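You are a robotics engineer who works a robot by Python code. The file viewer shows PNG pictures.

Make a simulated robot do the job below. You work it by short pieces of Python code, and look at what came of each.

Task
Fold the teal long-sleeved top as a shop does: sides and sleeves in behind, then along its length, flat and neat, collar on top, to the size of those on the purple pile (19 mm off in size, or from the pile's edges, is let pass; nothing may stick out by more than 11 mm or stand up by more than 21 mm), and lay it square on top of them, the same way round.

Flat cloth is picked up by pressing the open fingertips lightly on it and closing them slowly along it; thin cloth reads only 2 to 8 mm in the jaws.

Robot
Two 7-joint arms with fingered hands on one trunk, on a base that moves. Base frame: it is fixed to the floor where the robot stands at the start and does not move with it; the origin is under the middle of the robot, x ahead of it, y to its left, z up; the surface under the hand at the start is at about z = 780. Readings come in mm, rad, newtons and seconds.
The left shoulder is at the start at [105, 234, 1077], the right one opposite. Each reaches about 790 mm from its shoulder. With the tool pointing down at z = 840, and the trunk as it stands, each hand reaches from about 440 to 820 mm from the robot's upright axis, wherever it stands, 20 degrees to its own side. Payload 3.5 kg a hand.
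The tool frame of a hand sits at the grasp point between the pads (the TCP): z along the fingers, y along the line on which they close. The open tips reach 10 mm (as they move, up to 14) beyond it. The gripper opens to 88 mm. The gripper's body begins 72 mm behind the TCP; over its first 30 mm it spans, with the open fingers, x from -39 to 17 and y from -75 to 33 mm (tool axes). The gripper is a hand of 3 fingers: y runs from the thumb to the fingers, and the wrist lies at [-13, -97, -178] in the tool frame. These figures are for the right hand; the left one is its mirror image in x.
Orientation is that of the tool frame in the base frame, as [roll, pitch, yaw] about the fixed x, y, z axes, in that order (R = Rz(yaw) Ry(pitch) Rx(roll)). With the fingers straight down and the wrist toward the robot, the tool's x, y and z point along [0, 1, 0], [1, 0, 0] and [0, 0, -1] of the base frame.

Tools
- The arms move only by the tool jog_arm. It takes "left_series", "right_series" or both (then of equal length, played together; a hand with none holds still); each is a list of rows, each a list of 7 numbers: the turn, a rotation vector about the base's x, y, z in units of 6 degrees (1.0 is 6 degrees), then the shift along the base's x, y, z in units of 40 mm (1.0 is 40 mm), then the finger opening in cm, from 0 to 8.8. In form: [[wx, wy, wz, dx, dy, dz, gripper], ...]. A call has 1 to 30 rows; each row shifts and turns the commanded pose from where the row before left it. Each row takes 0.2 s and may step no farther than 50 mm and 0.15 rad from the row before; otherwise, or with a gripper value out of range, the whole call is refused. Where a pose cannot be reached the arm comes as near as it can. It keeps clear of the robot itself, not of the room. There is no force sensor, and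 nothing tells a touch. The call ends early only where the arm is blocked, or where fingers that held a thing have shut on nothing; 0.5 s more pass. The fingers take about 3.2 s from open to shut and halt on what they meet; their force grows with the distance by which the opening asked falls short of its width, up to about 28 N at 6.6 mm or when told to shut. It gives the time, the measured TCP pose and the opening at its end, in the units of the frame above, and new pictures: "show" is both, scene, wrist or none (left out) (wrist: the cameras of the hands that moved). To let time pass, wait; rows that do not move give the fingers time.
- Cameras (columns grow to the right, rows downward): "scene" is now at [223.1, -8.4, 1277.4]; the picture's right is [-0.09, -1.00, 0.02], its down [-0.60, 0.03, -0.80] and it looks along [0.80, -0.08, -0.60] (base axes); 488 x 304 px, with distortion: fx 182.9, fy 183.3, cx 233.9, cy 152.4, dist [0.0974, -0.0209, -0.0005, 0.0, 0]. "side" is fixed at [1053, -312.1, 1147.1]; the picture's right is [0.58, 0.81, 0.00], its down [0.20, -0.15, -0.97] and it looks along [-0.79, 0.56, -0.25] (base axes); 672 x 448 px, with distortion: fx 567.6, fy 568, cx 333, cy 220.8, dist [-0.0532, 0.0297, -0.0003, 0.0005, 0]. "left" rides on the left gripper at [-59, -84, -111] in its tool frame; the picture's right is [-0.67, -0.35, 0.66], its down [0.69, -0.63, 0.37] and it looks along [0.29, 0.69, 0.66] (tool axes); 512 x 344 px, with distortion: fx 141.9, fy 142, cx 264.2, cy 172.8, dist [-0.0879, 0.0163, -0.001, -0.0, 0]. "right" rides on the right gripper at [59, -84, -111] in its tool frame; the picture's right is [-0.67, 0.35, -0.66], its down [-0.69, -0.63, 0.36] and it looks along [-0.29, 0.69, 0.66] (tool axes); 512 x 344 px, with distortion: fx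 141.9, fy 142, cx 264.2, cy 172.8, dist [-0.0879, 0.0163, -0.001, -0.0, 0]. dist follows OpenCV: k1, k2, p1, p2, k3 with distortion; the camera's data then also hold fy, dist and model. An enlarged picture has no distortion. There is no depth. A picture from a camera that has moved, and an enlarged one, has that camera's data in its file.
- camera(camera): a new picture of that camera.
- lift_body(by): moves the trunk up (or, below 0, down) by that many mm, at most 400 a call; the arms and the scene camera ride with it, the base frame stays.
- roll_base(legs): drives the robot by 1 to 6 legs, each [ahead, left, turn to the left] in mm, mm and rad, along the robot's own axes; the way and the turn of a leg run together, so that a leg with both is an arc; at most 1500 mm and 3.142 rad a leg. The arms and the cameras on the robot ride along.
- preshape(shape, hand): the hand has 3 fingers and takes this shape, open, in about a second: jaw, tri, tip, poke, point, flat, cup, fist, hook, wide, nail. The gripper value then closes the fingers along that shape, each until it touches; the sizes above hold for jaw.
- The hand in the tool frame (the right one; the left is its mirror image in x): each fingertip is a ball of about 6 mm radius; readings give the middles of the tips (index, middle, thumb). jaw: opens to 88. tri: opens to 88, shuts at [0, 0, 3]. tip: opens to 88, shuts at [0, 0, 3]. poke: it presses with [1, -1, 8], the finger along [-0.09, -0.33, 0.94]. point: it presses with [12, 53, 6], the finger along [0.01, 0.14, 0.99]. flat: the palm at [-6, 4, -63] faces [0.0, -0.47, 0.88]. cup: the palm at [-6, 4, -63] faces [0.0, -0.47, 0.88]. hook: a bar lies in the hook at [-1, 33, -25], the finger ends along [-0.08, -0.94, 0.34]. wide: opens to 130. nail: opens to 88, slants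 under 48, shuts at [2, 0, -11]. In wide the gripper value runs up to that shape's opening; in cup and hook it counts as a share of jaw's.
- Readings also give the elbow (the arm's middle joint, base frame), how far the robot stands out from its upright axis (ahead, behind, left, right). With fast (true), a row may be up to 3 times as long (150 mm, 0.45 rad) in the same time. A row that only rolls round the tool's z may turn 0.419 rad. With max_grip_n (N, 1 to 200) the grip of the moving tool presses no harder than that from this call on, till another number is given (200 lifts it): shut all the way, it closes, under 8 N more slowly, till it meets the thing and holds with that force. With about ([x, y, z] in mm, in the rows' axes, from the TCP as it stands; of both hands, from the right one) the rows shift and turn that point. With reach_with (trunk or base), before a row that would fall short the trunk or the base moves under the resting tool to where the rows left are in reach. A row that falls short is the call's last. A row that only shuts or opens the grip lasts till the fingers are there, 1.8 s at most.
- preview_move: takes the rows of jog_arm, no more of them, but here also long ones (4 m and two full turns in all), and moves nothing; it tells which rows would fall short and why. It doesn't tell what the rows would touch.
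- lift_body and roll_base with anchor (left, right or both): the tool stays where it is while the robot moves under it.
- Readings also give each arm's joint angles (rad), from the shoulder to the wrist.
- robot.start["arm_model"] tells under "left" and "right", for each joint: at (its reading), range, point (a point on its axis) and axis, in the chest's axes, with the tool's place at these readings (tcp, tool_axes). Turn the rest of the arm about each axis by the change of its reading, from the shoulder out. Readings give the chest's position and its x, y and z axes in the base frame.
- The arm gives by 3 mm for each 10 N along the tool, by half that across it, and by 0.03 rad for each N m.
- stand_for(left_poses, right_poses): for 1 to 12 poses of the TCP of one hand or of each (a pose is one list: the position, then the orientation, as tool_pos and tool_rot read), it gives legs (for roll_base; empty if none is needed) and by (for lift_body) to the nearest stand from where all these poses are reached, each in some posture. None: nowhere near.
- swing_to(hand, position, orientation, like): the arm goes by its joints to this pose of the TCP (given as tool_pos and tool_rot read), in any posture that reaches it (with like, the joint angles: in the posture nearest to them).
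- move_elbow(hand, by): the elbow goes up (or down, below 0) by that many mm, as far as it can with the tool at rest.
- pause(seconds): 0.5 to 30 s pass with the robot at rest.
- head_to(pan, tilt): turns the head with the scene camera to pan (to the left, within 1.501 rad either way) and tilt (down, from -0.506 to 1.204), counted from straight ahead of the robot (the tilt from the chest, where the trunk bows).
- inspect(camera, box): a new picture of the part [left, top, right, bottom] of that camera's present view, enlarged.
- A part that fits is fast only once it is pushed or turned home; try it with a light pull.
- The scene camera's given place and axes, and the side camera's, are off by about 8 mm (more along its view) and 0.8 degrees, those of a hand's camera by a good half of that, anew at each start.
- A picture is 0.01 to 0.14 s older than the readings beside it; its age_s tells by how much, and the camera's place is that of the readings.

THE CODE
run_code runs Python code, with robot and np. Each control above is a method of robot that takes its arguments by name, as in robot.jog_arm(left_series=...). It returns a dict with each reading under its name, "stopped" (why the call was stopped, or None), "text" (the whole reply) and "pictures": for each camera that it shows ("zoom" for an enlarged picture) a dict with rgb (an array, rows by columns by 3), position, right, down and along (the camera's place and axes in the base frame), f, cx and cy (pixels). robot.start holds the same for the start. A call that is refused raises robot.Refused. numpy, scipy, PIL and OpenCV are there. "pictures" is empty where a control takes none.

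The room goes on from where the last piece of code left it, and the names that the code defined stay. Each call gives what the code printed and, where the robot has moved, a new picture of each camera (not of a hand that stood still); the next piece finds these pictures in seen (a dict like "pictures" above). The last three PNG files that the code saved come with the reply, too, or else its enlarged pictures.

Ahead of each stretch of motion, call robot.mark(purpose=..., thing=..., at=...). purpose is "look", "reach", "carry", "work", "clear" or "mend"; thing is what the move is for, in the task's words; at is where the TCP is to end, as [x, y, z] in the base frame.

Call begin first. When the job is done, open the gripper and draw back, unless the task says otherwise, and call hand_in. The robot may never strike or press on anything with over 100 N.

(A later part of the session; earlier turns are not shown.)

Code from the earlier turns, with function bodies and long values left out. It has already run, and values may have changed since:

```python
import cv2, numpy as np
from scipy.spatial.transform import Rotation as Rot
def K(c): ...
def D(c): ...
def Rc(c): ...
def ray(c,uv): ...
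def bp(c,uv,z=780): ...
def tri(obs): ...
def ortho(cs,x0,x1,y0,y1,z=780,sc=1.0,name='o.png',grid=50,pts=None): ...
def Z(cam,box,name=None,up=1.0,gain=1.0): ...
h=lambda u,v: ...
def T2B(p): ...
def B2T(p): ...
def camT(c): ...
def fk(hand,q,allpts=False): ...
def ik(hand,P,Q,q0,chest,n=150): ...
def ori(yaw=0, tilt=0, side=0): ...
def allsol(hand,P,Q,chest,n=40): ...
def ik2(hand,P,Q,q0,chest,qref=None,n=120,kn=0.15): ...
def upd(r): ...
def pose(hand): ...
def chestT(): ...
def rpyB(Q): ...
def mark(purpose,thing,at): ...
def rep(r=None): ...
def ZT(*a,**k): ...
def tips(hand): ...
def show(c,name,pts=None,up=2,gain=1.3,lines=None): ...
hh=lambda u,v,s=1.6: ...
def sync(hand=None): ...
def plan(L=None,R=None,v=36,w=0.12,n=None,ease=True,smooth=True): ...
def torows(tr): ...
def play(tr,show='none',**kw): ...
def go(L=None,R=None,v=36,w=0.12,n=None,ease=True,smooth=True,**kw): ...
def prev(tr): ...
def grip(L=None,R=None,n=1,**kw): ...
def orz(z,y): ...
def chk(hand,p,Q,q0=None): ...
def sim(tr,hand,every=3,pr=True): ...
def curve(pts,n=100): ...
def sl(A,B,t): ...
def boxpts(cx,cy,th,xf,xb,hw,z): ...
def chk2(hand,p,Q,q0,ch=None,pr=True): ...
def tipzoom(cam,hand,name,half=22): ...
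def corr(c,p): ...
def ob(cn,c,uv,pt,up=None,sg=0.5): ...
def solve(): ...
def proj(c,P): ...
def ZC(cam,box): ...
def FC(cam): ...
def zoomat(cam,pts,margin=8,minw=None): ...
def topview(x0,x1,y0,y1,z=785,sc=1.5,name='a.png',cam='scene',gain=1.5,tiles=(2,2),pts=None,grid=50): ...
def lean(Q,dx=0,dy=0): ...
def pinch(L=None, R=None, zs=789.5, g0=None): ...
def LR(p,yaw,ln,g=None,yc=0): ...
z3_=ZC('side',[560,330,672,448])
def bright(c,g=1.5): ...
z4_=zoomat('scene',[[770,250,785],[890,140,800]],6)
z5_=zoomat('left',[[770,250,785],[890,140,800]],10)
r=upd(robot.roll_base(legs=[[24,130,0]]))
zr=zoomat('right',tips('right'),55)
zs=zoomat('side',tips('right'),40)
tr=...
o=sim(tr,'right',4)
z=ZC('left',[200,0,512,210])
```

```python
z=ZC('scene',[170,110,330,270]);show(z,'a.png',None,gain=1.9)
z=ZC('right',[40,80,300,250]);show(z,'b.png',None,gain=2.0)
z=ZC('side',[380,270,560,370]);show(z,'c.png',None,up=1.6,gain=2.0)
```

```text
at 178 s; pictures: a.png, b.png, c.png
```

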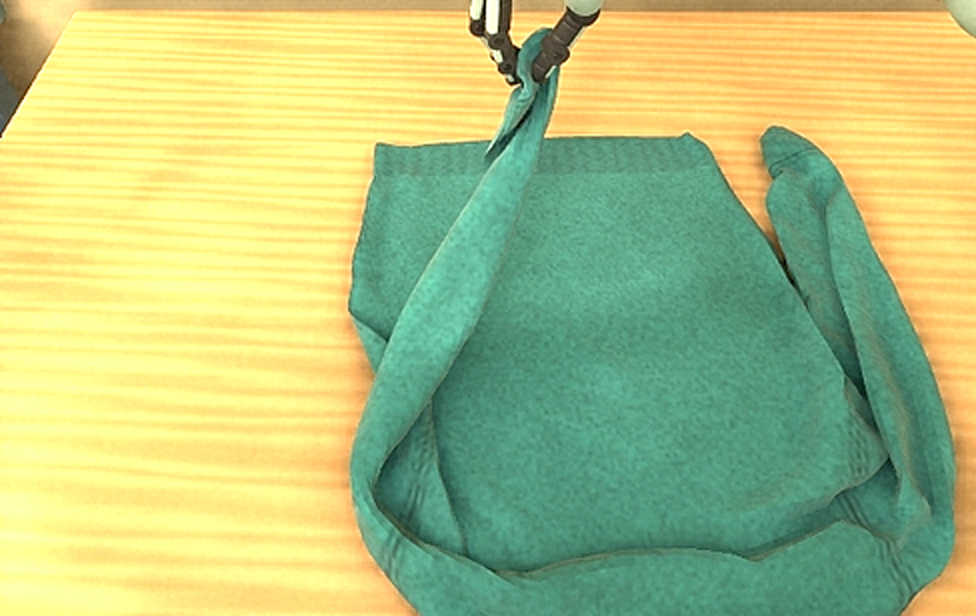

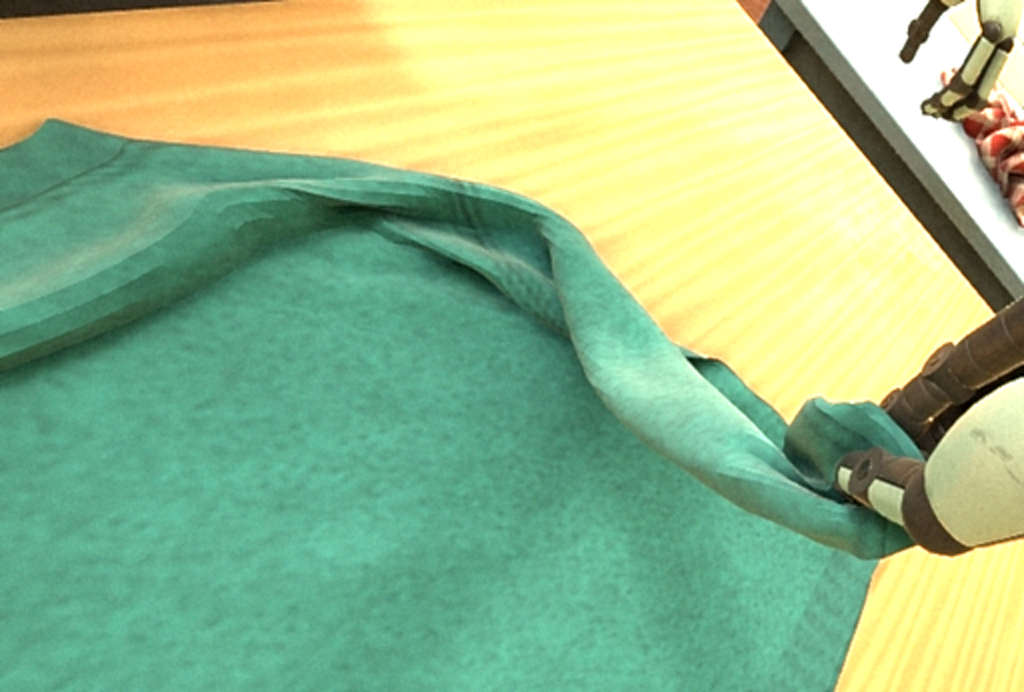

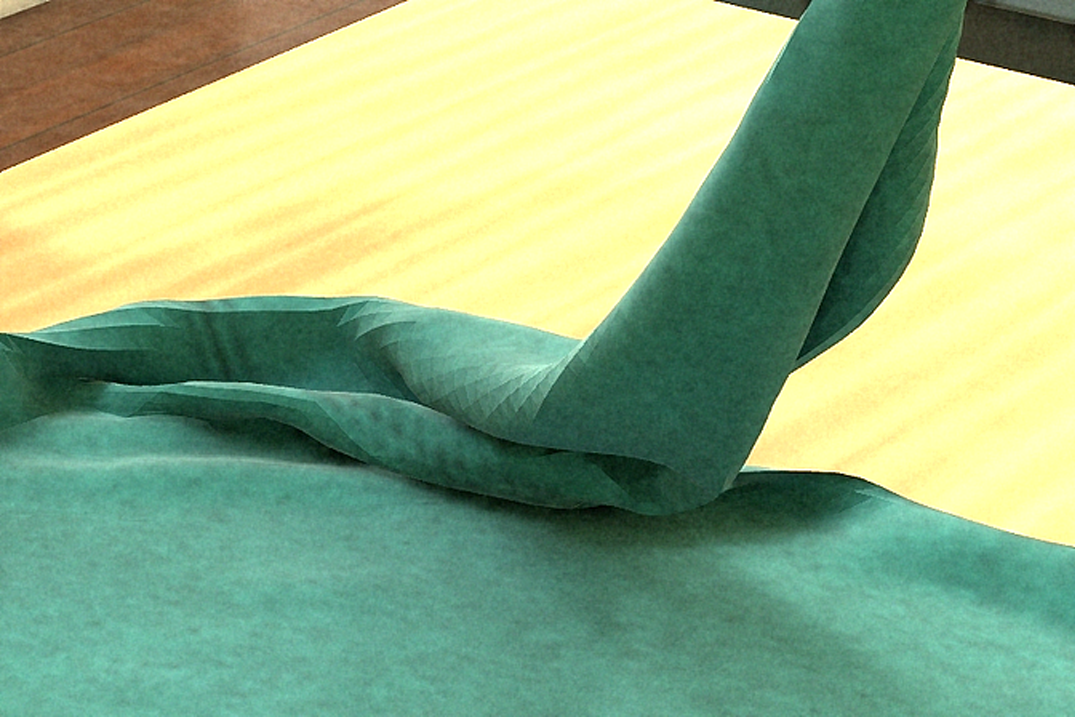

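```python
def roll_y(Q,deg): return Rot.from_rotvec(Q[:,1]*np.radians(deg)).as_matrix()@Q
QH=roll_y(ori(-80),12);print(QH[:,2])
mark('reach','teal top (left hem corner)',[848,166,790])
tr=plan(L=[([780,260,880],roll_y(ori(-65),8),3.6),([846,168,825],QH,3.6),([848,166,790],None,3.6)],v=[36,24,11])
o=sim(tr,'left',4)
play(tr);print(tips('left'))
zl=zoomat('left',tips('left'),55);show(zl,'b.png',None,gain=1.9)
z=zoomat('scene',tips('left'),25);show(z,'c.png',None,gain=1.9)
```

```text
[ 0.2   0.04 -0.98]
4 [710. 341. 908.] ep0 m0.66 [ 1.07  1.17 -0.57  1.86  1.78 -1.4   0.38] [ 434.  596. 1013.]
8 [788. 250. 876.] ep0 m1.11 [ 1.27  0.77 -0.67  1.4   1.75 -1.44 -0.09] [509. 495. 984.]
12 [842. 173. 835.] ep0 m0.81 [ 1.43  0.43 -0.68  0.85  1.72 -1.35 -0.56] [542. 388. 987.]
16 [848. 166. 794.] ep0 m0.64 [ 1.43  0.35 -0.67  0.67  1.72 -1.28 -0.76] [540. 364. 979.]
17 [848. 166. 790.] ep0 m0.62 [ 1.42  0.34 -0.67  0.66  1.72 -1.27 -0.77] [540. 362. 978.]
left at [848.3 163.6 791.4] err [ 0.3 -2.4  1.4] 0.007 w 37.3 t 181.9
[[848.3  139.55 787.66]
 [862.08 140.76 790.14]
 [844.69 188.36 788.45]]
at 182 s; pictures: scene, left, side, b.png, c.png
```

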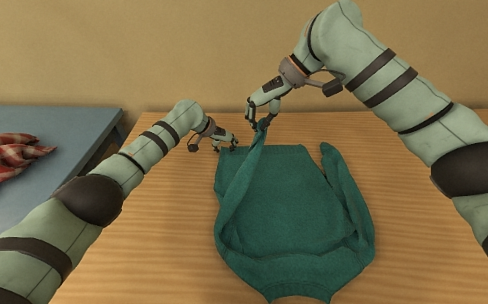

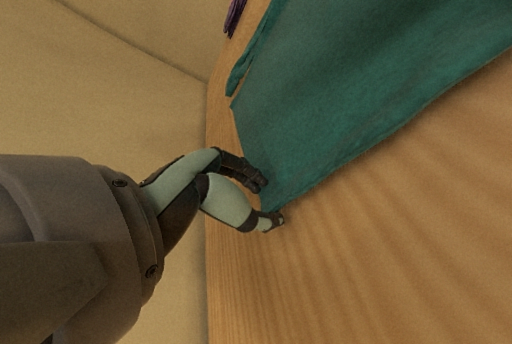

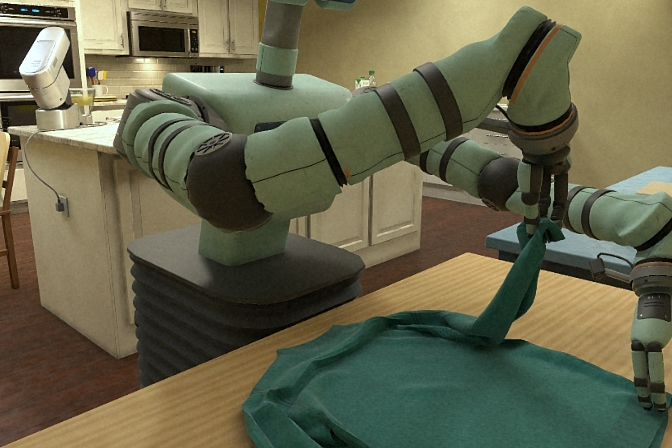

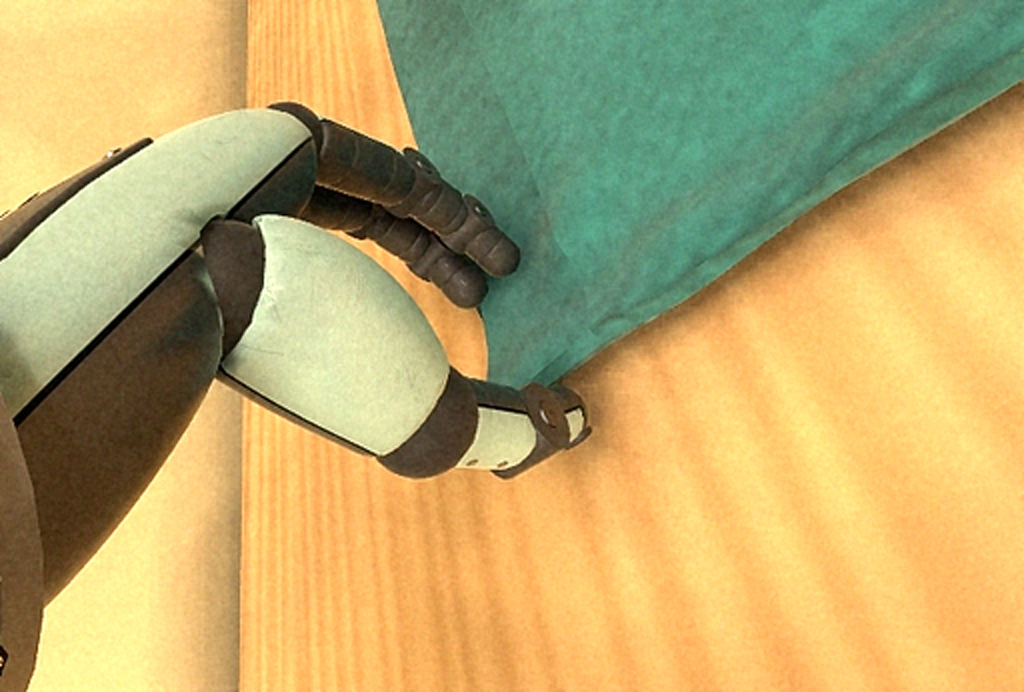

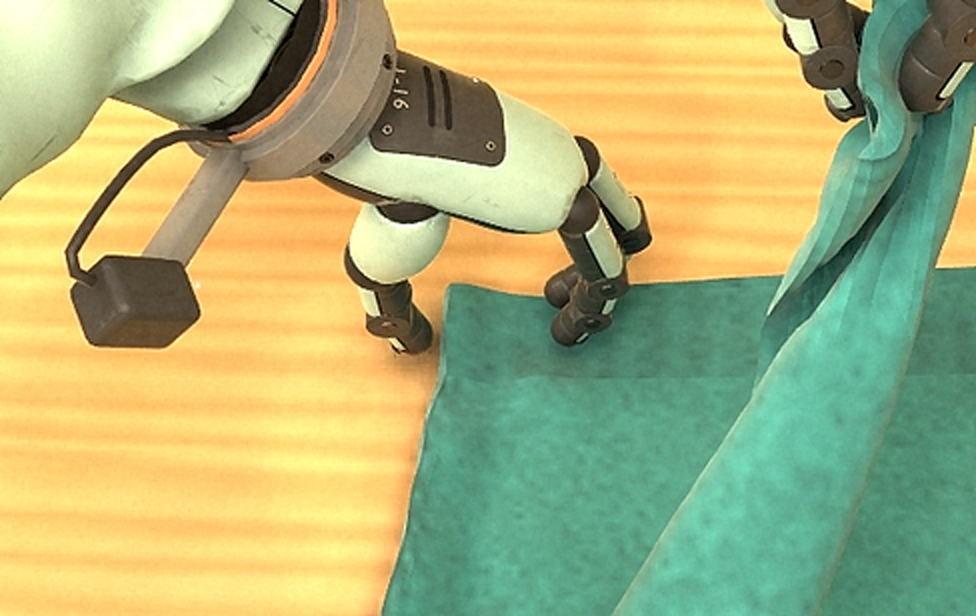

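```python
go(L=[([846,168,795],None,3.0),([846,173,795],None,2.3),([846,173,790.3],None,2.3)],n=6,ease=False)
go(L=[([847.5,163,790.3],None,0.0)],n=5,ease=False)
pinch(L=1);print(tips('left'))
zl=zoomat('left',tips('left'),55);show(zl,'b.png',None,gain=1.9)
z=zoomat('scene',tips('left'),25);show(z,'c.png',None,gain=1.9)
```

```text
left at [846.6 171.1 791.6] err [ 0.6 -1.9  1.3] 0.005 w 22.7 t 183.6
left at [847.2 161.6 791.4] err [-0.3 -1.4  1.1] 0.004 w 4.1 t 185.8
grip {'left_series': 3.8} None t 186.2
[[844.33 154.13 787.46]
 [858.23 160.16 791.67]
 [847.96 162.5  791.61]]
at 186 s; pictures: scene, left, side, b.png, c.png
```

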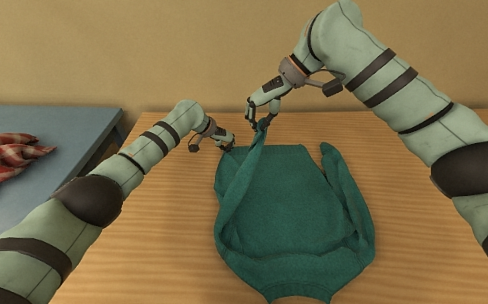

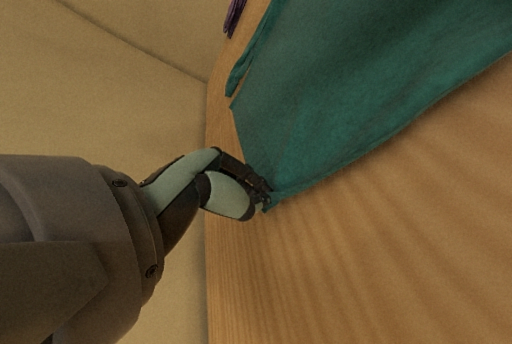

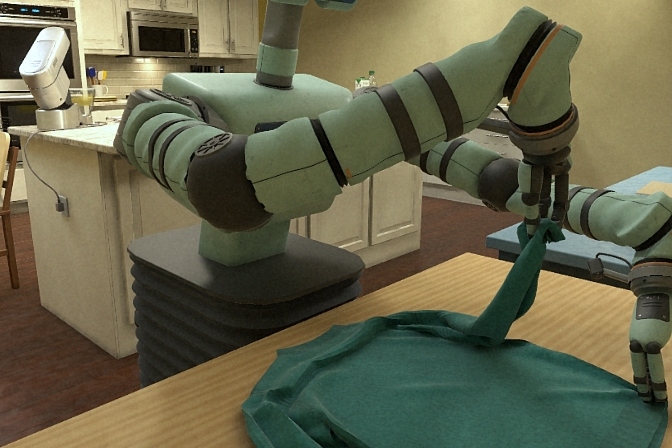

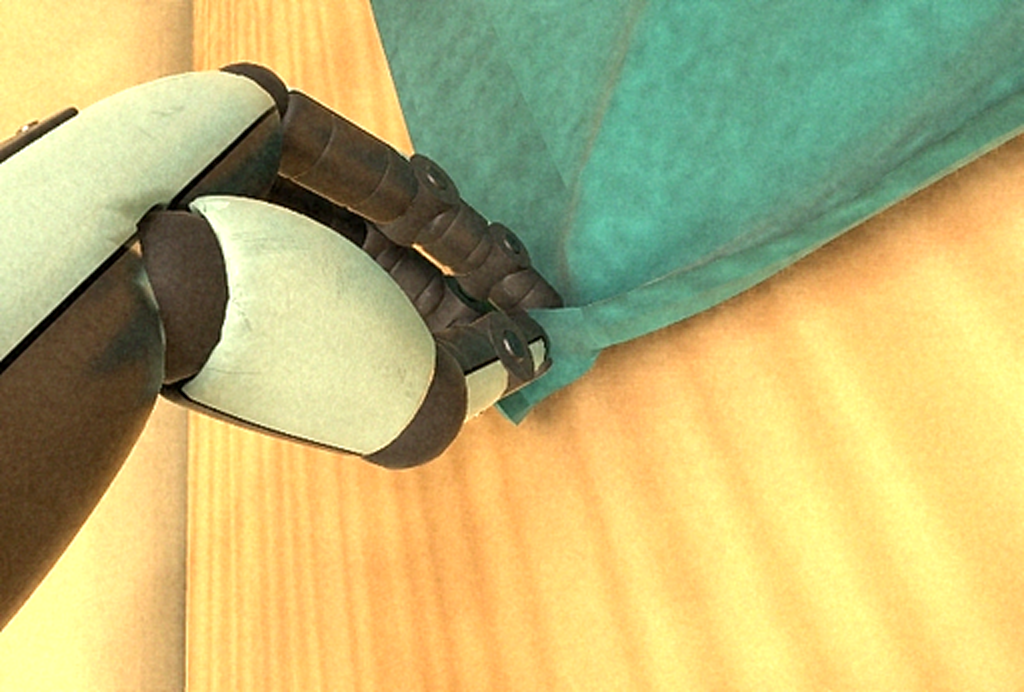

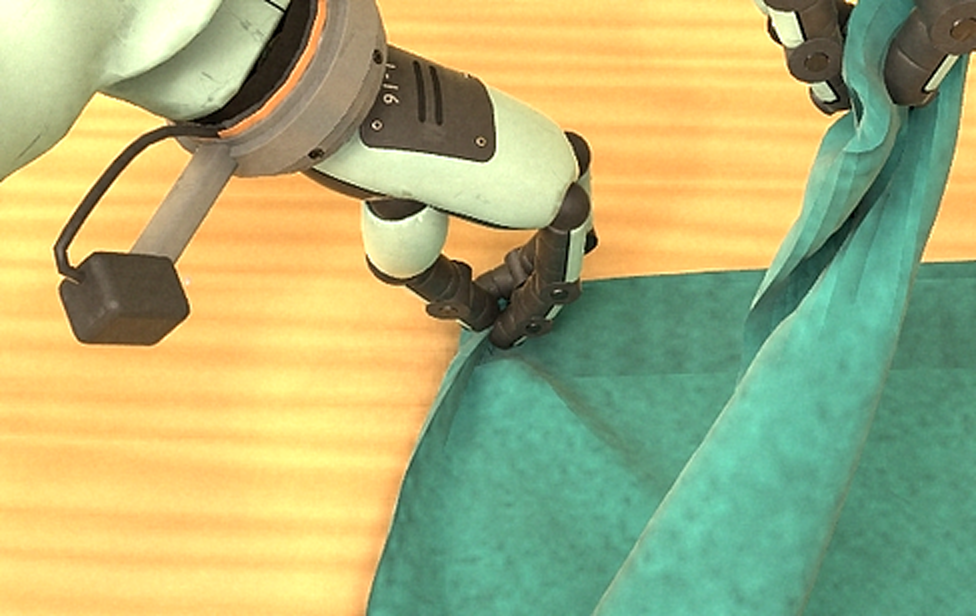

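```python
mark('work','teal top (left side)',[848,92,803])
QH2=lean(QH,8,-15);print(QH2[:,2])
tr=plan(L=[([847,155,817],None),([847,125,830],sl(QH,QH2,0.6)),([848,98,812],QH2)],
        R=[([708,10,1000],ori(96)),([692,-60,980],ori(100)),([686,-125,930],ori(102))],v=14)
o=sim(tr,'left',4);o2=sim(tr,'right',4)
if max(a[1] for a in o+o2)<2:
    play(tr);rep()
    z=ZC('scene',[170,110,370,290]);show(z,'a.png',None,gain=1.9)
    z=ZC('side',[300,230,672,448]);show(z,'b.png',None,up=1.6,gain=2.0)
    z=ZC('left',[190,0,512,260]);show(z,'c.png',None,gain=2.0)
```

```text
[ 0.34 -0.21 -0.92]
4 [847. 159. 810.] ep0 m0.68 [ 1.44  0.36 -0.68  0.72  1.72 -1.3  -0.7 ] [543. 365. 984.]
8 [847. 144. 825.] ep0 m0.76 [ 1.42  0.38 -0.67  0.8   1.72 -1.25 -0.68] [541. 372. 980.]
12 [847. 121. 830.] ep0 m0.77 [ 1.37  0.37 -0.64  0.87  1.69 -1.14 -0.71] [536. 374. 966.]
16 [848. 103. 818.] ep0 m0.73 [ 1.33  0.33 -0.62  0.86  1.68 -1.03 -0.8 ] [531. 367. 952.]
18 [848.  98. 812.] ep0 m0.72 [ 1.32  0.32 -0.61  0.85  1.68 -1.   -0.83] [529. 364. 947.]
4 [715.  31. 998.] ep0 m0.43 [ 1.53  0.78 -0.67  1.34  2.43 -1.93 -0.13] [ 531. -226. 1054.]
8 [700. -20. 995.] ep0 m0.32 [ 1.46  0.9  -0.62  1.41  2.54 -2.01 -0.17] [ 513. -263. 1049.]
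12 [691. -70. 975.] ep0 m0.25 [ 1.35  0.99 -0.56  1.44  2.61 -2.07 -0.26] [ 492. -292. 1036.]
16 [ 686. -113.  942.] ep0 m0.23 [ 1.23  1.04 -0.51  1.44  2.63 -2.11 -0.37] [ 472. -312. 1019.]
18 [ 686. -125.  930.] ep0 m0.24 [ 1.19  1.04 -0.49  1.43  2.62 -2.12 -0.41] [ 466. -316. 1012.]
left at [846.6  96.4 812.3] err [-1.4 -1.6  0.3] 0.003 w 3.5 t 190.7
right at [ 685.2 -125.9  930.7] err [-0.8 -0.9  0.7] 0.004 w 1.9 t 190.7
t 190.7 stopped None
left [846.6  96.4 812.3] y [ 0.17 -0.95  0.28] z [ 0.34 -0.21 -0.92] w 3.5 q [ 1.3   0.32 -0.59  0.89  1.64 -1.01 -0.79] el [526. 368. 944.]
right [ 685.2 -125.9  930.7] y [-0.21  0.98  0.  ] z [-0.  0. -1.] w 1.9 q [ 1.21  1.09 -0.56  1.44  2.64 -2.06 -0.45] el [ 460. -322. 1024.]
at 191 s; pictures: scene, right, left, side, a.png, b.png, c.png
```

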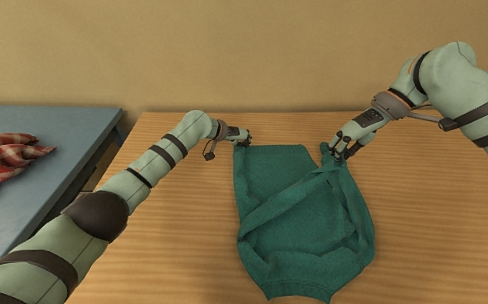

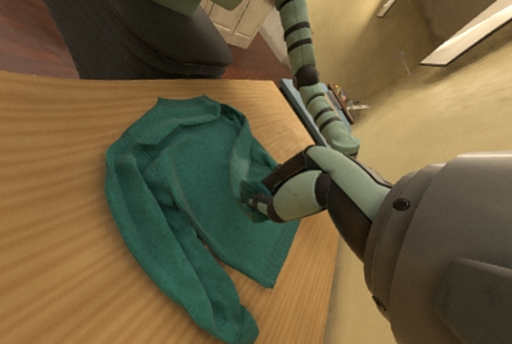

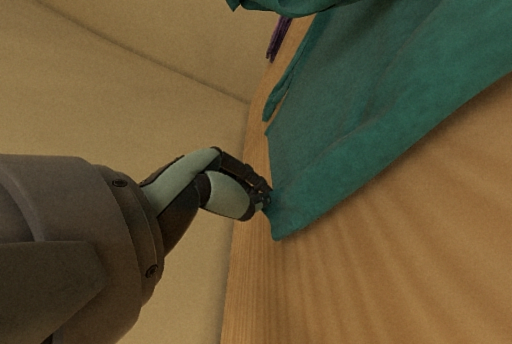

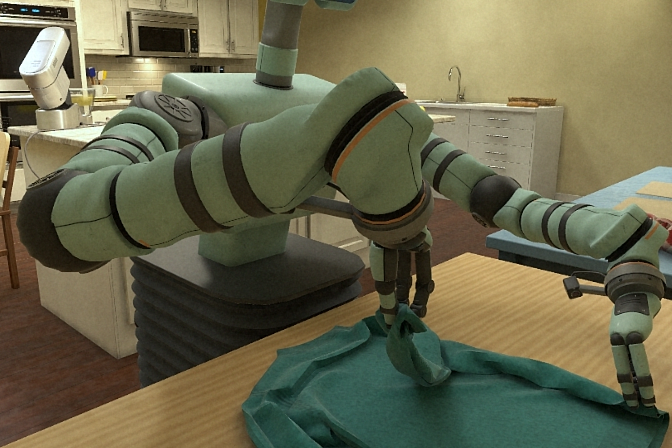

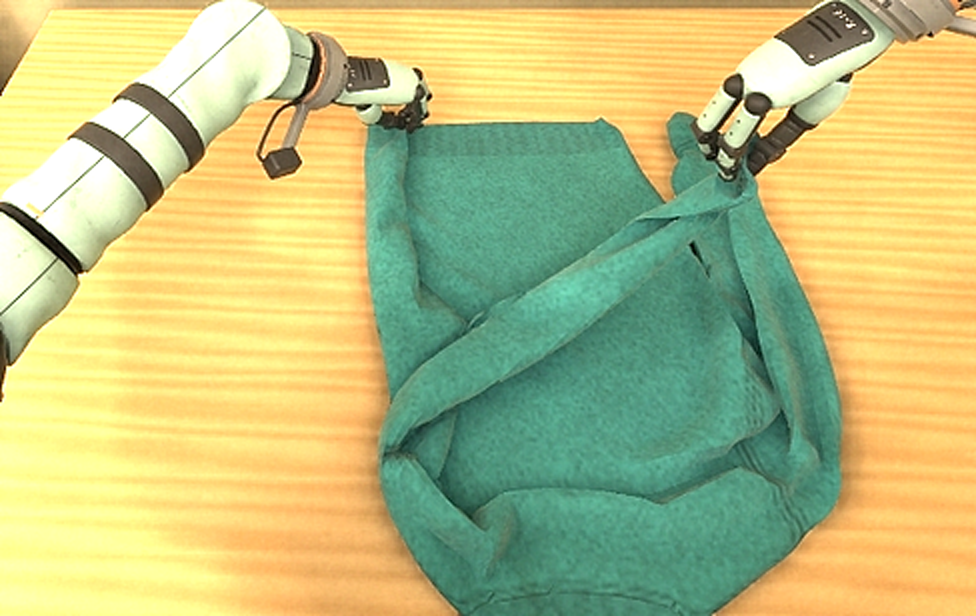

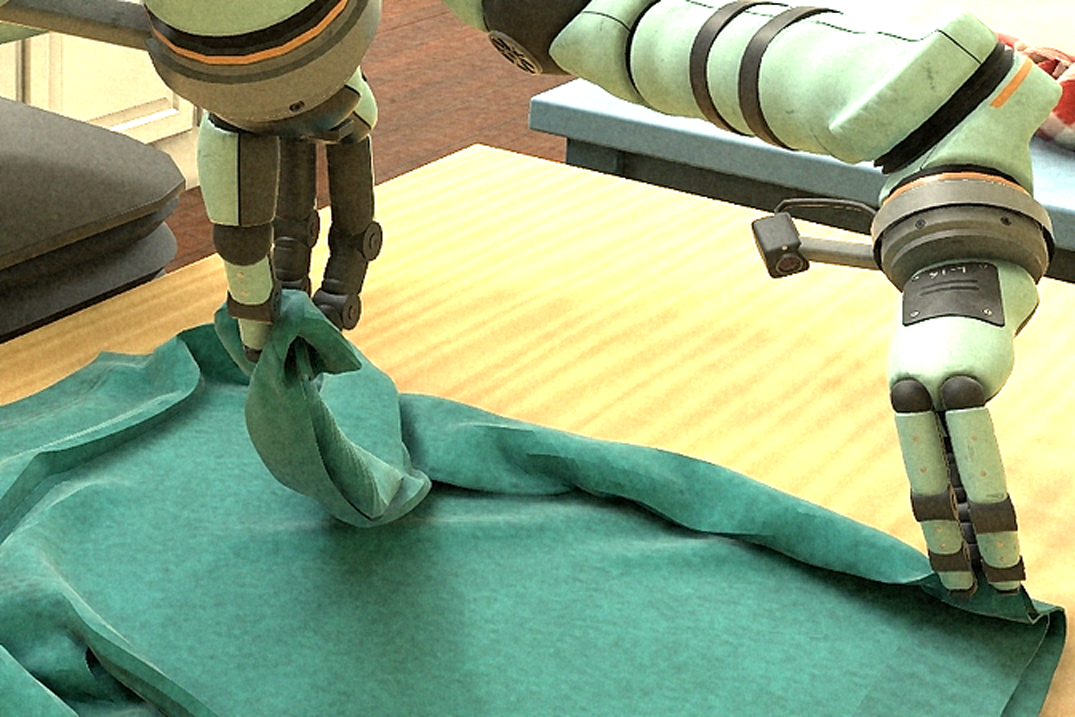

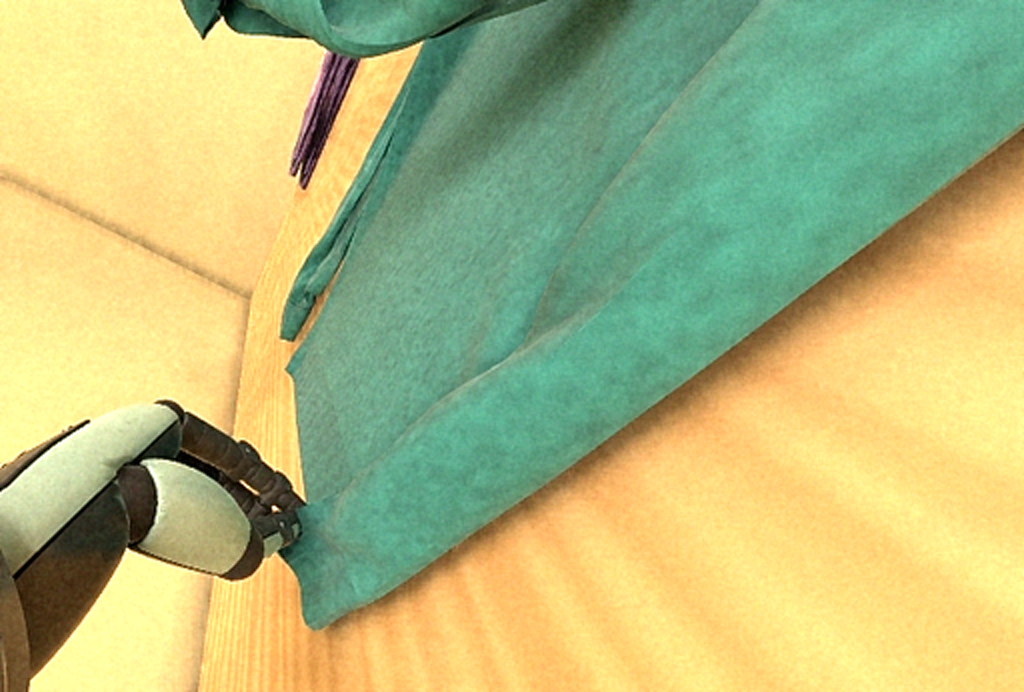

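```python
topview(400,920,-270,230,z=792,sc=2.0,tiles=(2,2))
z=ZC('right',[90,80,310,260]);show(z,'b.png',None,gain=2.0)
z=ZC('scene',[225,195,310,285]);show(z,'c.png',None,gain=2.0)
```

```text
at 191 s; pictures: a.png, b.png, c.png
```

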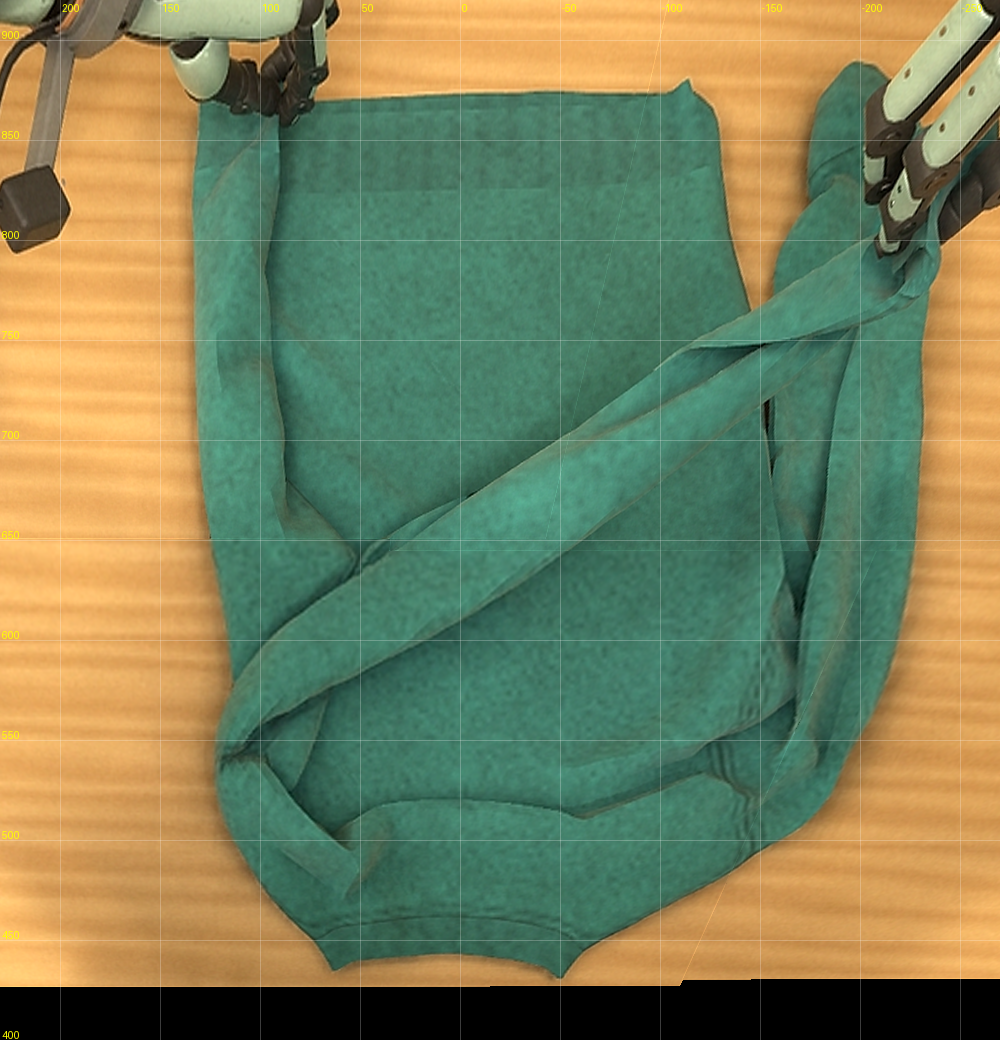

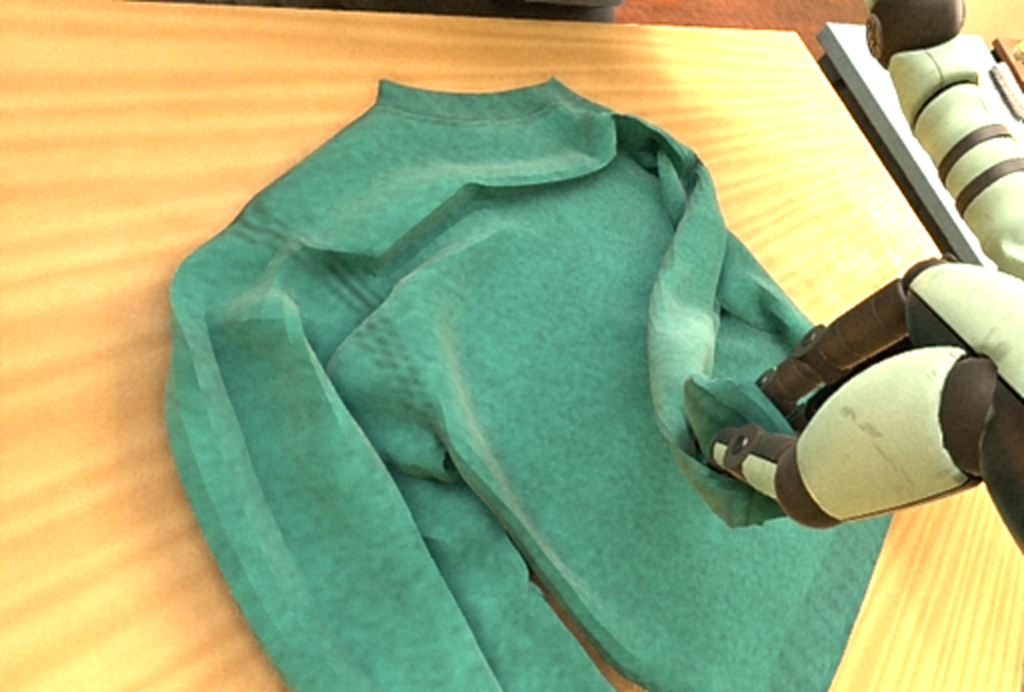

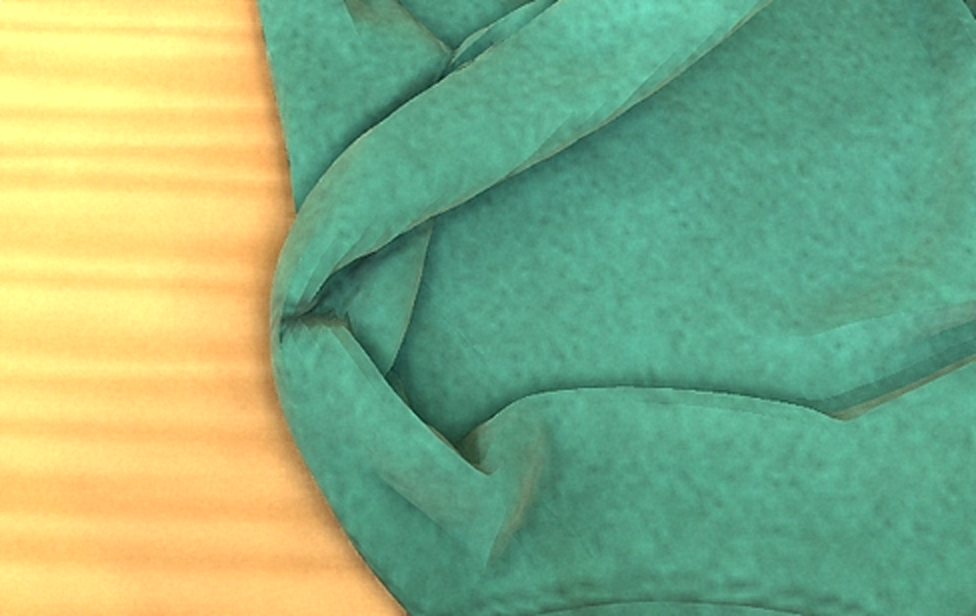

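```python
mark('mend','teal top (left sleeve)',[690,125,1118])
tr=plan(R=[([685,-40,1030],ori(98)),([682,60,1095],ori(92)),([680,135,1118],ori(88))],v=20)
o=sim(tr,'right',4)
play(tr);rep()
z=ZC('scene',[170,40,370,290]);show(z,'a.png',None,gain=1.9)
z=ZC('side',[300,100,672,400]);show(z,'b.png',None,up=1.6,gain=2.0)
z=ZC('right',[90,60,340,260]);show(z,'c.png',None,gain=2.0)
```

```text
4 [686. -86. 983.] ep0 m0.20 [ 1.36  1.05 -0.59  1.45  2.66 -2.06 -0.29] [ 483. -305. 1047.]
8 [ 685.  -30. 1038.] ep0 m0.21 [ 1.53  0.97 -0.63  1.44  2.65 -2.05 -0.1 ] [ 508. -274. 1077.]
12 [ 683.   37. 1084.] ep0 m0.28 [ 1.7   0.84 -0.67  1.39  2.58 -2.    0.08] [ 530. -229. 1106.]
16 [ 681.  111. 1113.] ep0 m0.40 [ 1.83  0.68 -0.71  1.3   2.47 -1.95  0.2 ] [ 545. -173. 1130.]
18 [ 680.  135. 1118.] ep0 m0.44 [ 1.87  0.63 -0.72  1.26  2.43 -1.93  0.23] [ 547. -154. 1135.]
right at [ 679.9  134.4 1118.4] err [-0.1 -0.6  0.4] 0.006 w 1.9 t 195.4
t 195.4 stopped None
left [846.7  97.1 812.3] y [ 0.17 -0.95  0.28] z [ 0.34 -0.21 -0.92] w 3.5 q [ 1.3   0.32 -0.6   0.9   1.64 -1.01 -0.79] el [526. 368. 944.]
right [ 679.9  134.4 1118.4] y [0.03 1.   0.01] z [ 0.    0.01 -1.  ] w 1.9 q [ 1.9   0.68 -0.8   1.29  2.47 -1.84  0.18] el [ 541. -163. 1149.]
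at 196 s; pictures: scene, right, side, a.png, b.png, c.png
```

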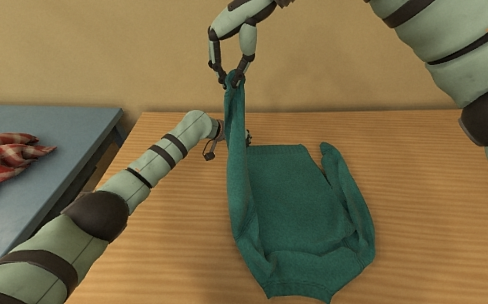

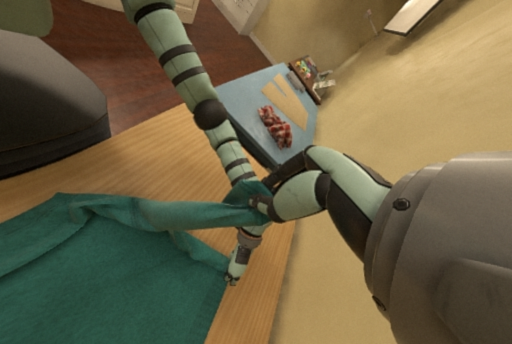

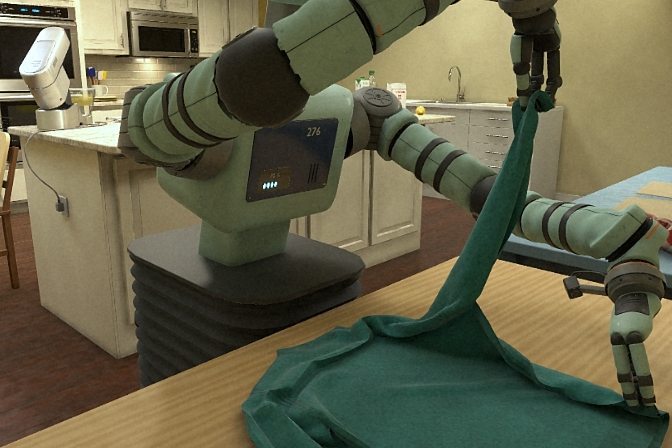

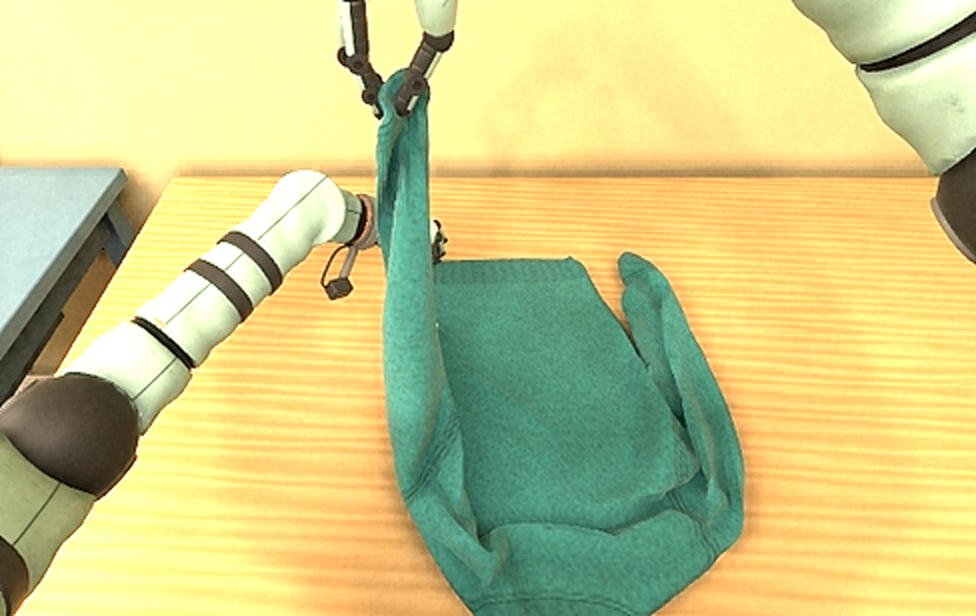

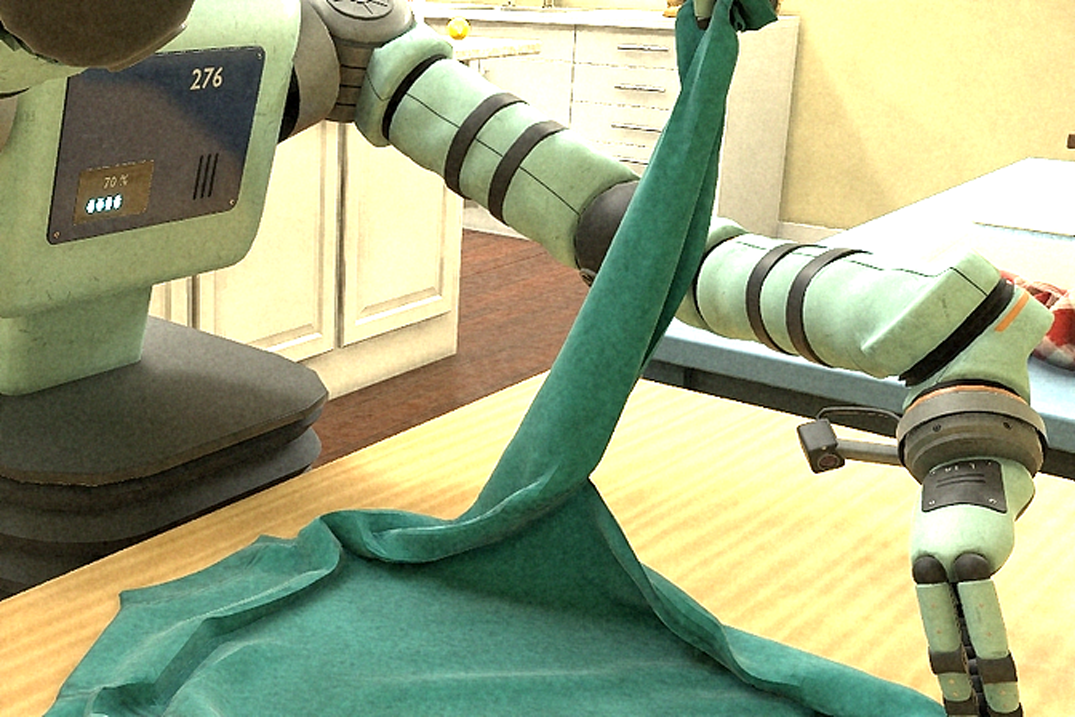

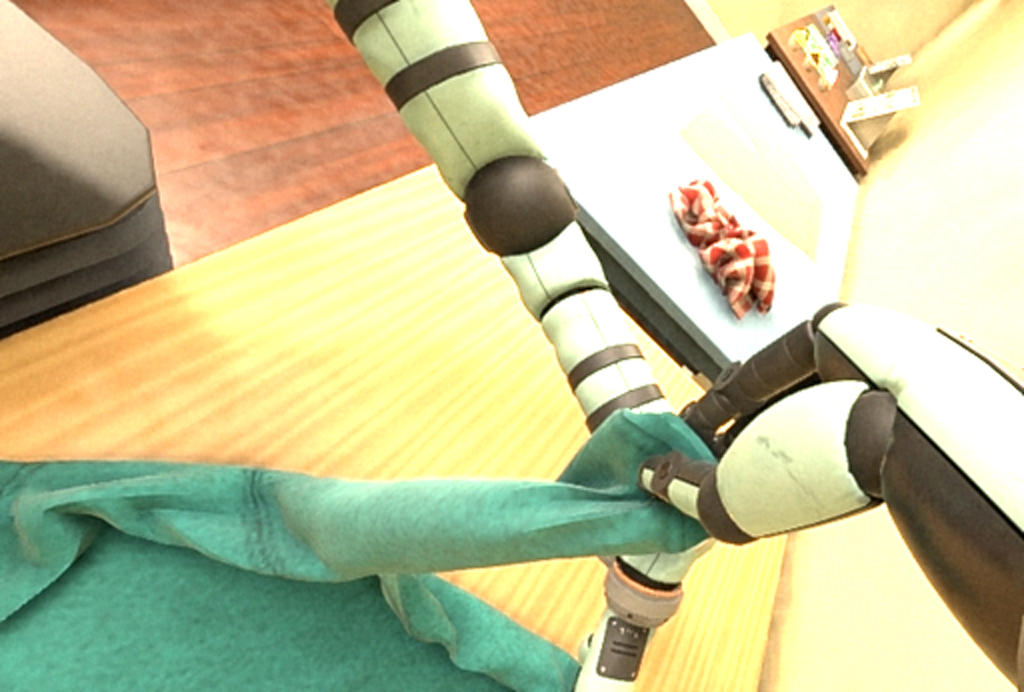

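```python
tr=plan(R=[([672,135,1116],ori(30)),([664,135,1114],ori(-20)),([655,135,1112],ori(-70))],v=20,w=0.14)
o=sim(tr,'right',4);prev(tr)
if max(a[1] for a in o)<2:
    play(tr);rep()
    z=ZC('scene',[170,40,370,290]);show(z,'a.png',None,gain=1.9)
    z=ZC('side',[300,80,672,400]);show(z,'b.png',None,up=1.6,gain=2.0)
    z=ZC('right',[90,60,340,260]);show(z,'c.png',None,gain=2.0)
```

```text
4 [ 677.  135. 1117.] ep0 m0.65 [ 1.93  0.77 -0.9   1.49  2.21 -1.67  0.62] [ 534. -186. 1162.]
8 [ 672.  135. 1116.] ep0 m0.83 [ 2.09  0.83 -1.11  1.65  2.03 -1.67  1.29] [ 519. -188. 1203.]
12 [ 668.  135. 1115.] ep0 m0.65 [ 2.32  0.77 -1.36  1.64  2.1  -1.85  1.96] [ 500. -155. 1252.]
16 [ 662.  135. 1114.] ep0 m0.44 [ 2.53  0.62 -1.63  1.49  2.39 -2.04  2.5 ] [ 475.  -98. 1292.]
20 [ 657.  135. 1112.] ep0 m0.02 [ 2.69  0.4  -1.96  1.22  2.84 -2.19  2.88] [ 445.  -29. 1309.]
22 [ 655.  135. 1112.] ep30 m0.00 [ 2.7   0.33 -2.02  1.12  2.86 -2.31  3.  ] [ 443.  -11. 1304.]
22 rows: right hand would fall short: row 21 (row 21: joint 5, 7 at its end (1 is at the shoulder); short by 2.0 mm and 0.052 rad; another posture of the arm reaches the last pose; with reach_with the robot looks for a place from which the rows are in reach)
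right fingertips at the last pose, as now bent (base frame): [[622.0, 258.0, 1108.0], [608.0, 255.0, 1110.0], [616.0, 270.0, 1111.0]]
at 196 s; pictures: scene, side
```

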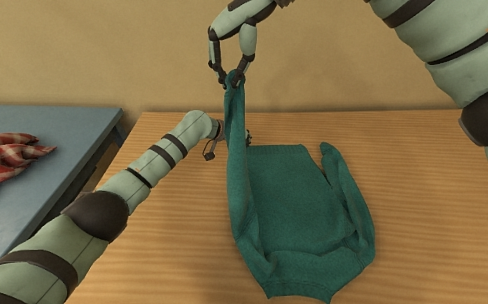

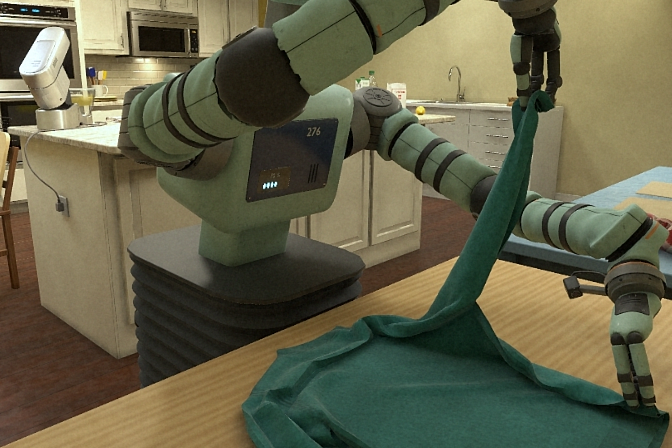

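```python
tr=plan(R=[([672,135,1116],lean(ori(30),6)),([664,135,1114],lean(ori(-15),12)),([655,135,1112],lean(ori(-58),18))],v=20,w=0.14)
o=sim(tr,'right',4);prev(tr)
if max(a[1] for a in o)<2 and min(a[3] for a in o)>0.03:
    play(tr);rep()
    z=ZC('scene',[170,40,370,290]);show(z,'a.png',None,gain=1.9)
    z=ZC('side',[300,80,672,400]);show(z,'b.png',None,up=1.6,gain=2.0)
    z=ZC('right',[90,60,400,344]);show(z,'c.png',None,gain=2.0)
```

```text
4 [ 677.  135. 1117.] ep0 m0.71 [ 1.92  0.79 -0.89  1.54  2.15 -1.63  0.64] [ 533. -192. 1159.]
8 [ 672.  135. 1116.] ep0 m0.77 [ 2.09  0.85 -1.11  1.74  1.91 -1.66  1.37] [ 517. -194. 1202.]
12 [ 667.  135. 1115.] ep0 m0.65 [ 2.31  0.79 -1.36  1.79  1.93 -1.87  2.14] [ 499. -161. 1252.]
16 [ 660.  135. 1113.] ep0 m0.23 [ 2.56  0.64 -1.65  1.69  2.2  -2.03  2.77] [ 469. -103. 1299.]
20 [ 655.  135. 1112.] ep0 m0.00 [ 2.82  0.43 -2.02  1.53  2.52 -1.89  3.  ] [ 413.  -36. 1337.]
20 rows: every row is in reach
right fingertips at the last pose, as now bent (base frame): [[624.0, 260.0, 1111.0], [610.0, 254.0, 1108.0], [614.0, 271.0, 1112.0]]
at 196 s; pictures: scene, side
```

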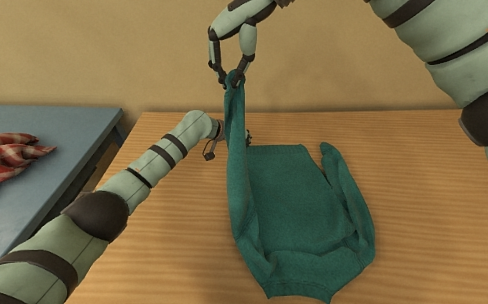

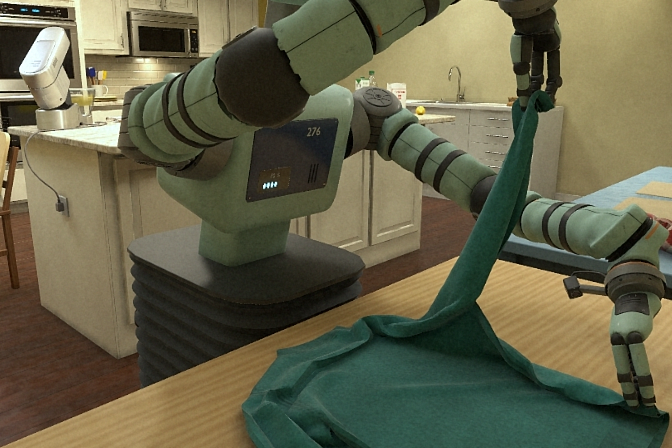

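```python
tr=plan(R=[([672,135,1116],lean(ori(30),4)),([655,135,1112],lean(ori(-40),8))],v=20,w=0.14)
o=sim(tr,'right',4)
play(tr);rep()
z=ZC('scene',[170,40,370,290]);show(z,'a.png',None,gain=1.9)
z=ZC('side',[300,80,672,400]);show(z,'b.png',None,up=1.6,gain=2.0)
z=ZC('right',[60,60,400,344]);show(z,'c.png',None,gain=2.0)
```

```text
4 [ 677.  135. 1117.] ep0 m0.69 [ 1.93  0.78 -0.89  1.52  2.17 -1.65  0.63] [ 534. -190. 1160.]
8 [ 672.  135. 1116.] ep0 m0.81 [ 2.09  0.84 -1.1   1.71  1.95 -1.66  1.33] [ 518. -193. 1202.]
12 [ 666.  135. 1115.] ep0 m0.66 [ 2.31  0.79 -1.35  1.74  1.99 -1.85  2.05] [ 500. -161. 1251.]
16 [ 658.  135. 1113.] ep0 m0.36 [ 2.54  0.64 -1.63  1.62  2.28 -2.03  2.64] [ 471. -104. 1296.]
18 [ 655.  135. 1112.] ep0 m0.23 [ 2.61  0.58 -1.73  1.56  2.4  -2.05  2.77] [ 459.  -84. 1308.]
right at [ 654.3  134.  1112.7] err [-0.7 -1.   0.7] 0.006 w 1.9 t 199.5
t 199.5 stopped None
left [846.5  97.5 812.4] y [ 0.17 -0.95  0.28] z [ 0.34 -0.21 -0.92] w 3.5 q [ 1.31  0.32 -0.6   0.9   1.64 -1.01 -0.79] el [526. 368. 943.]
right [ 654.3  134.  1112.7] y [ 0.76 -0.64  0.11] z [ 0.14 -0.01 -0.99] w 1.9 q [ 2.64  0.59 -1.74  1.57  2.41 -2.05  2.77] el [ 452.  -84. 1313.]
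at 200 s; pictures: scene, right, side, a.png, b.png, c.png
```

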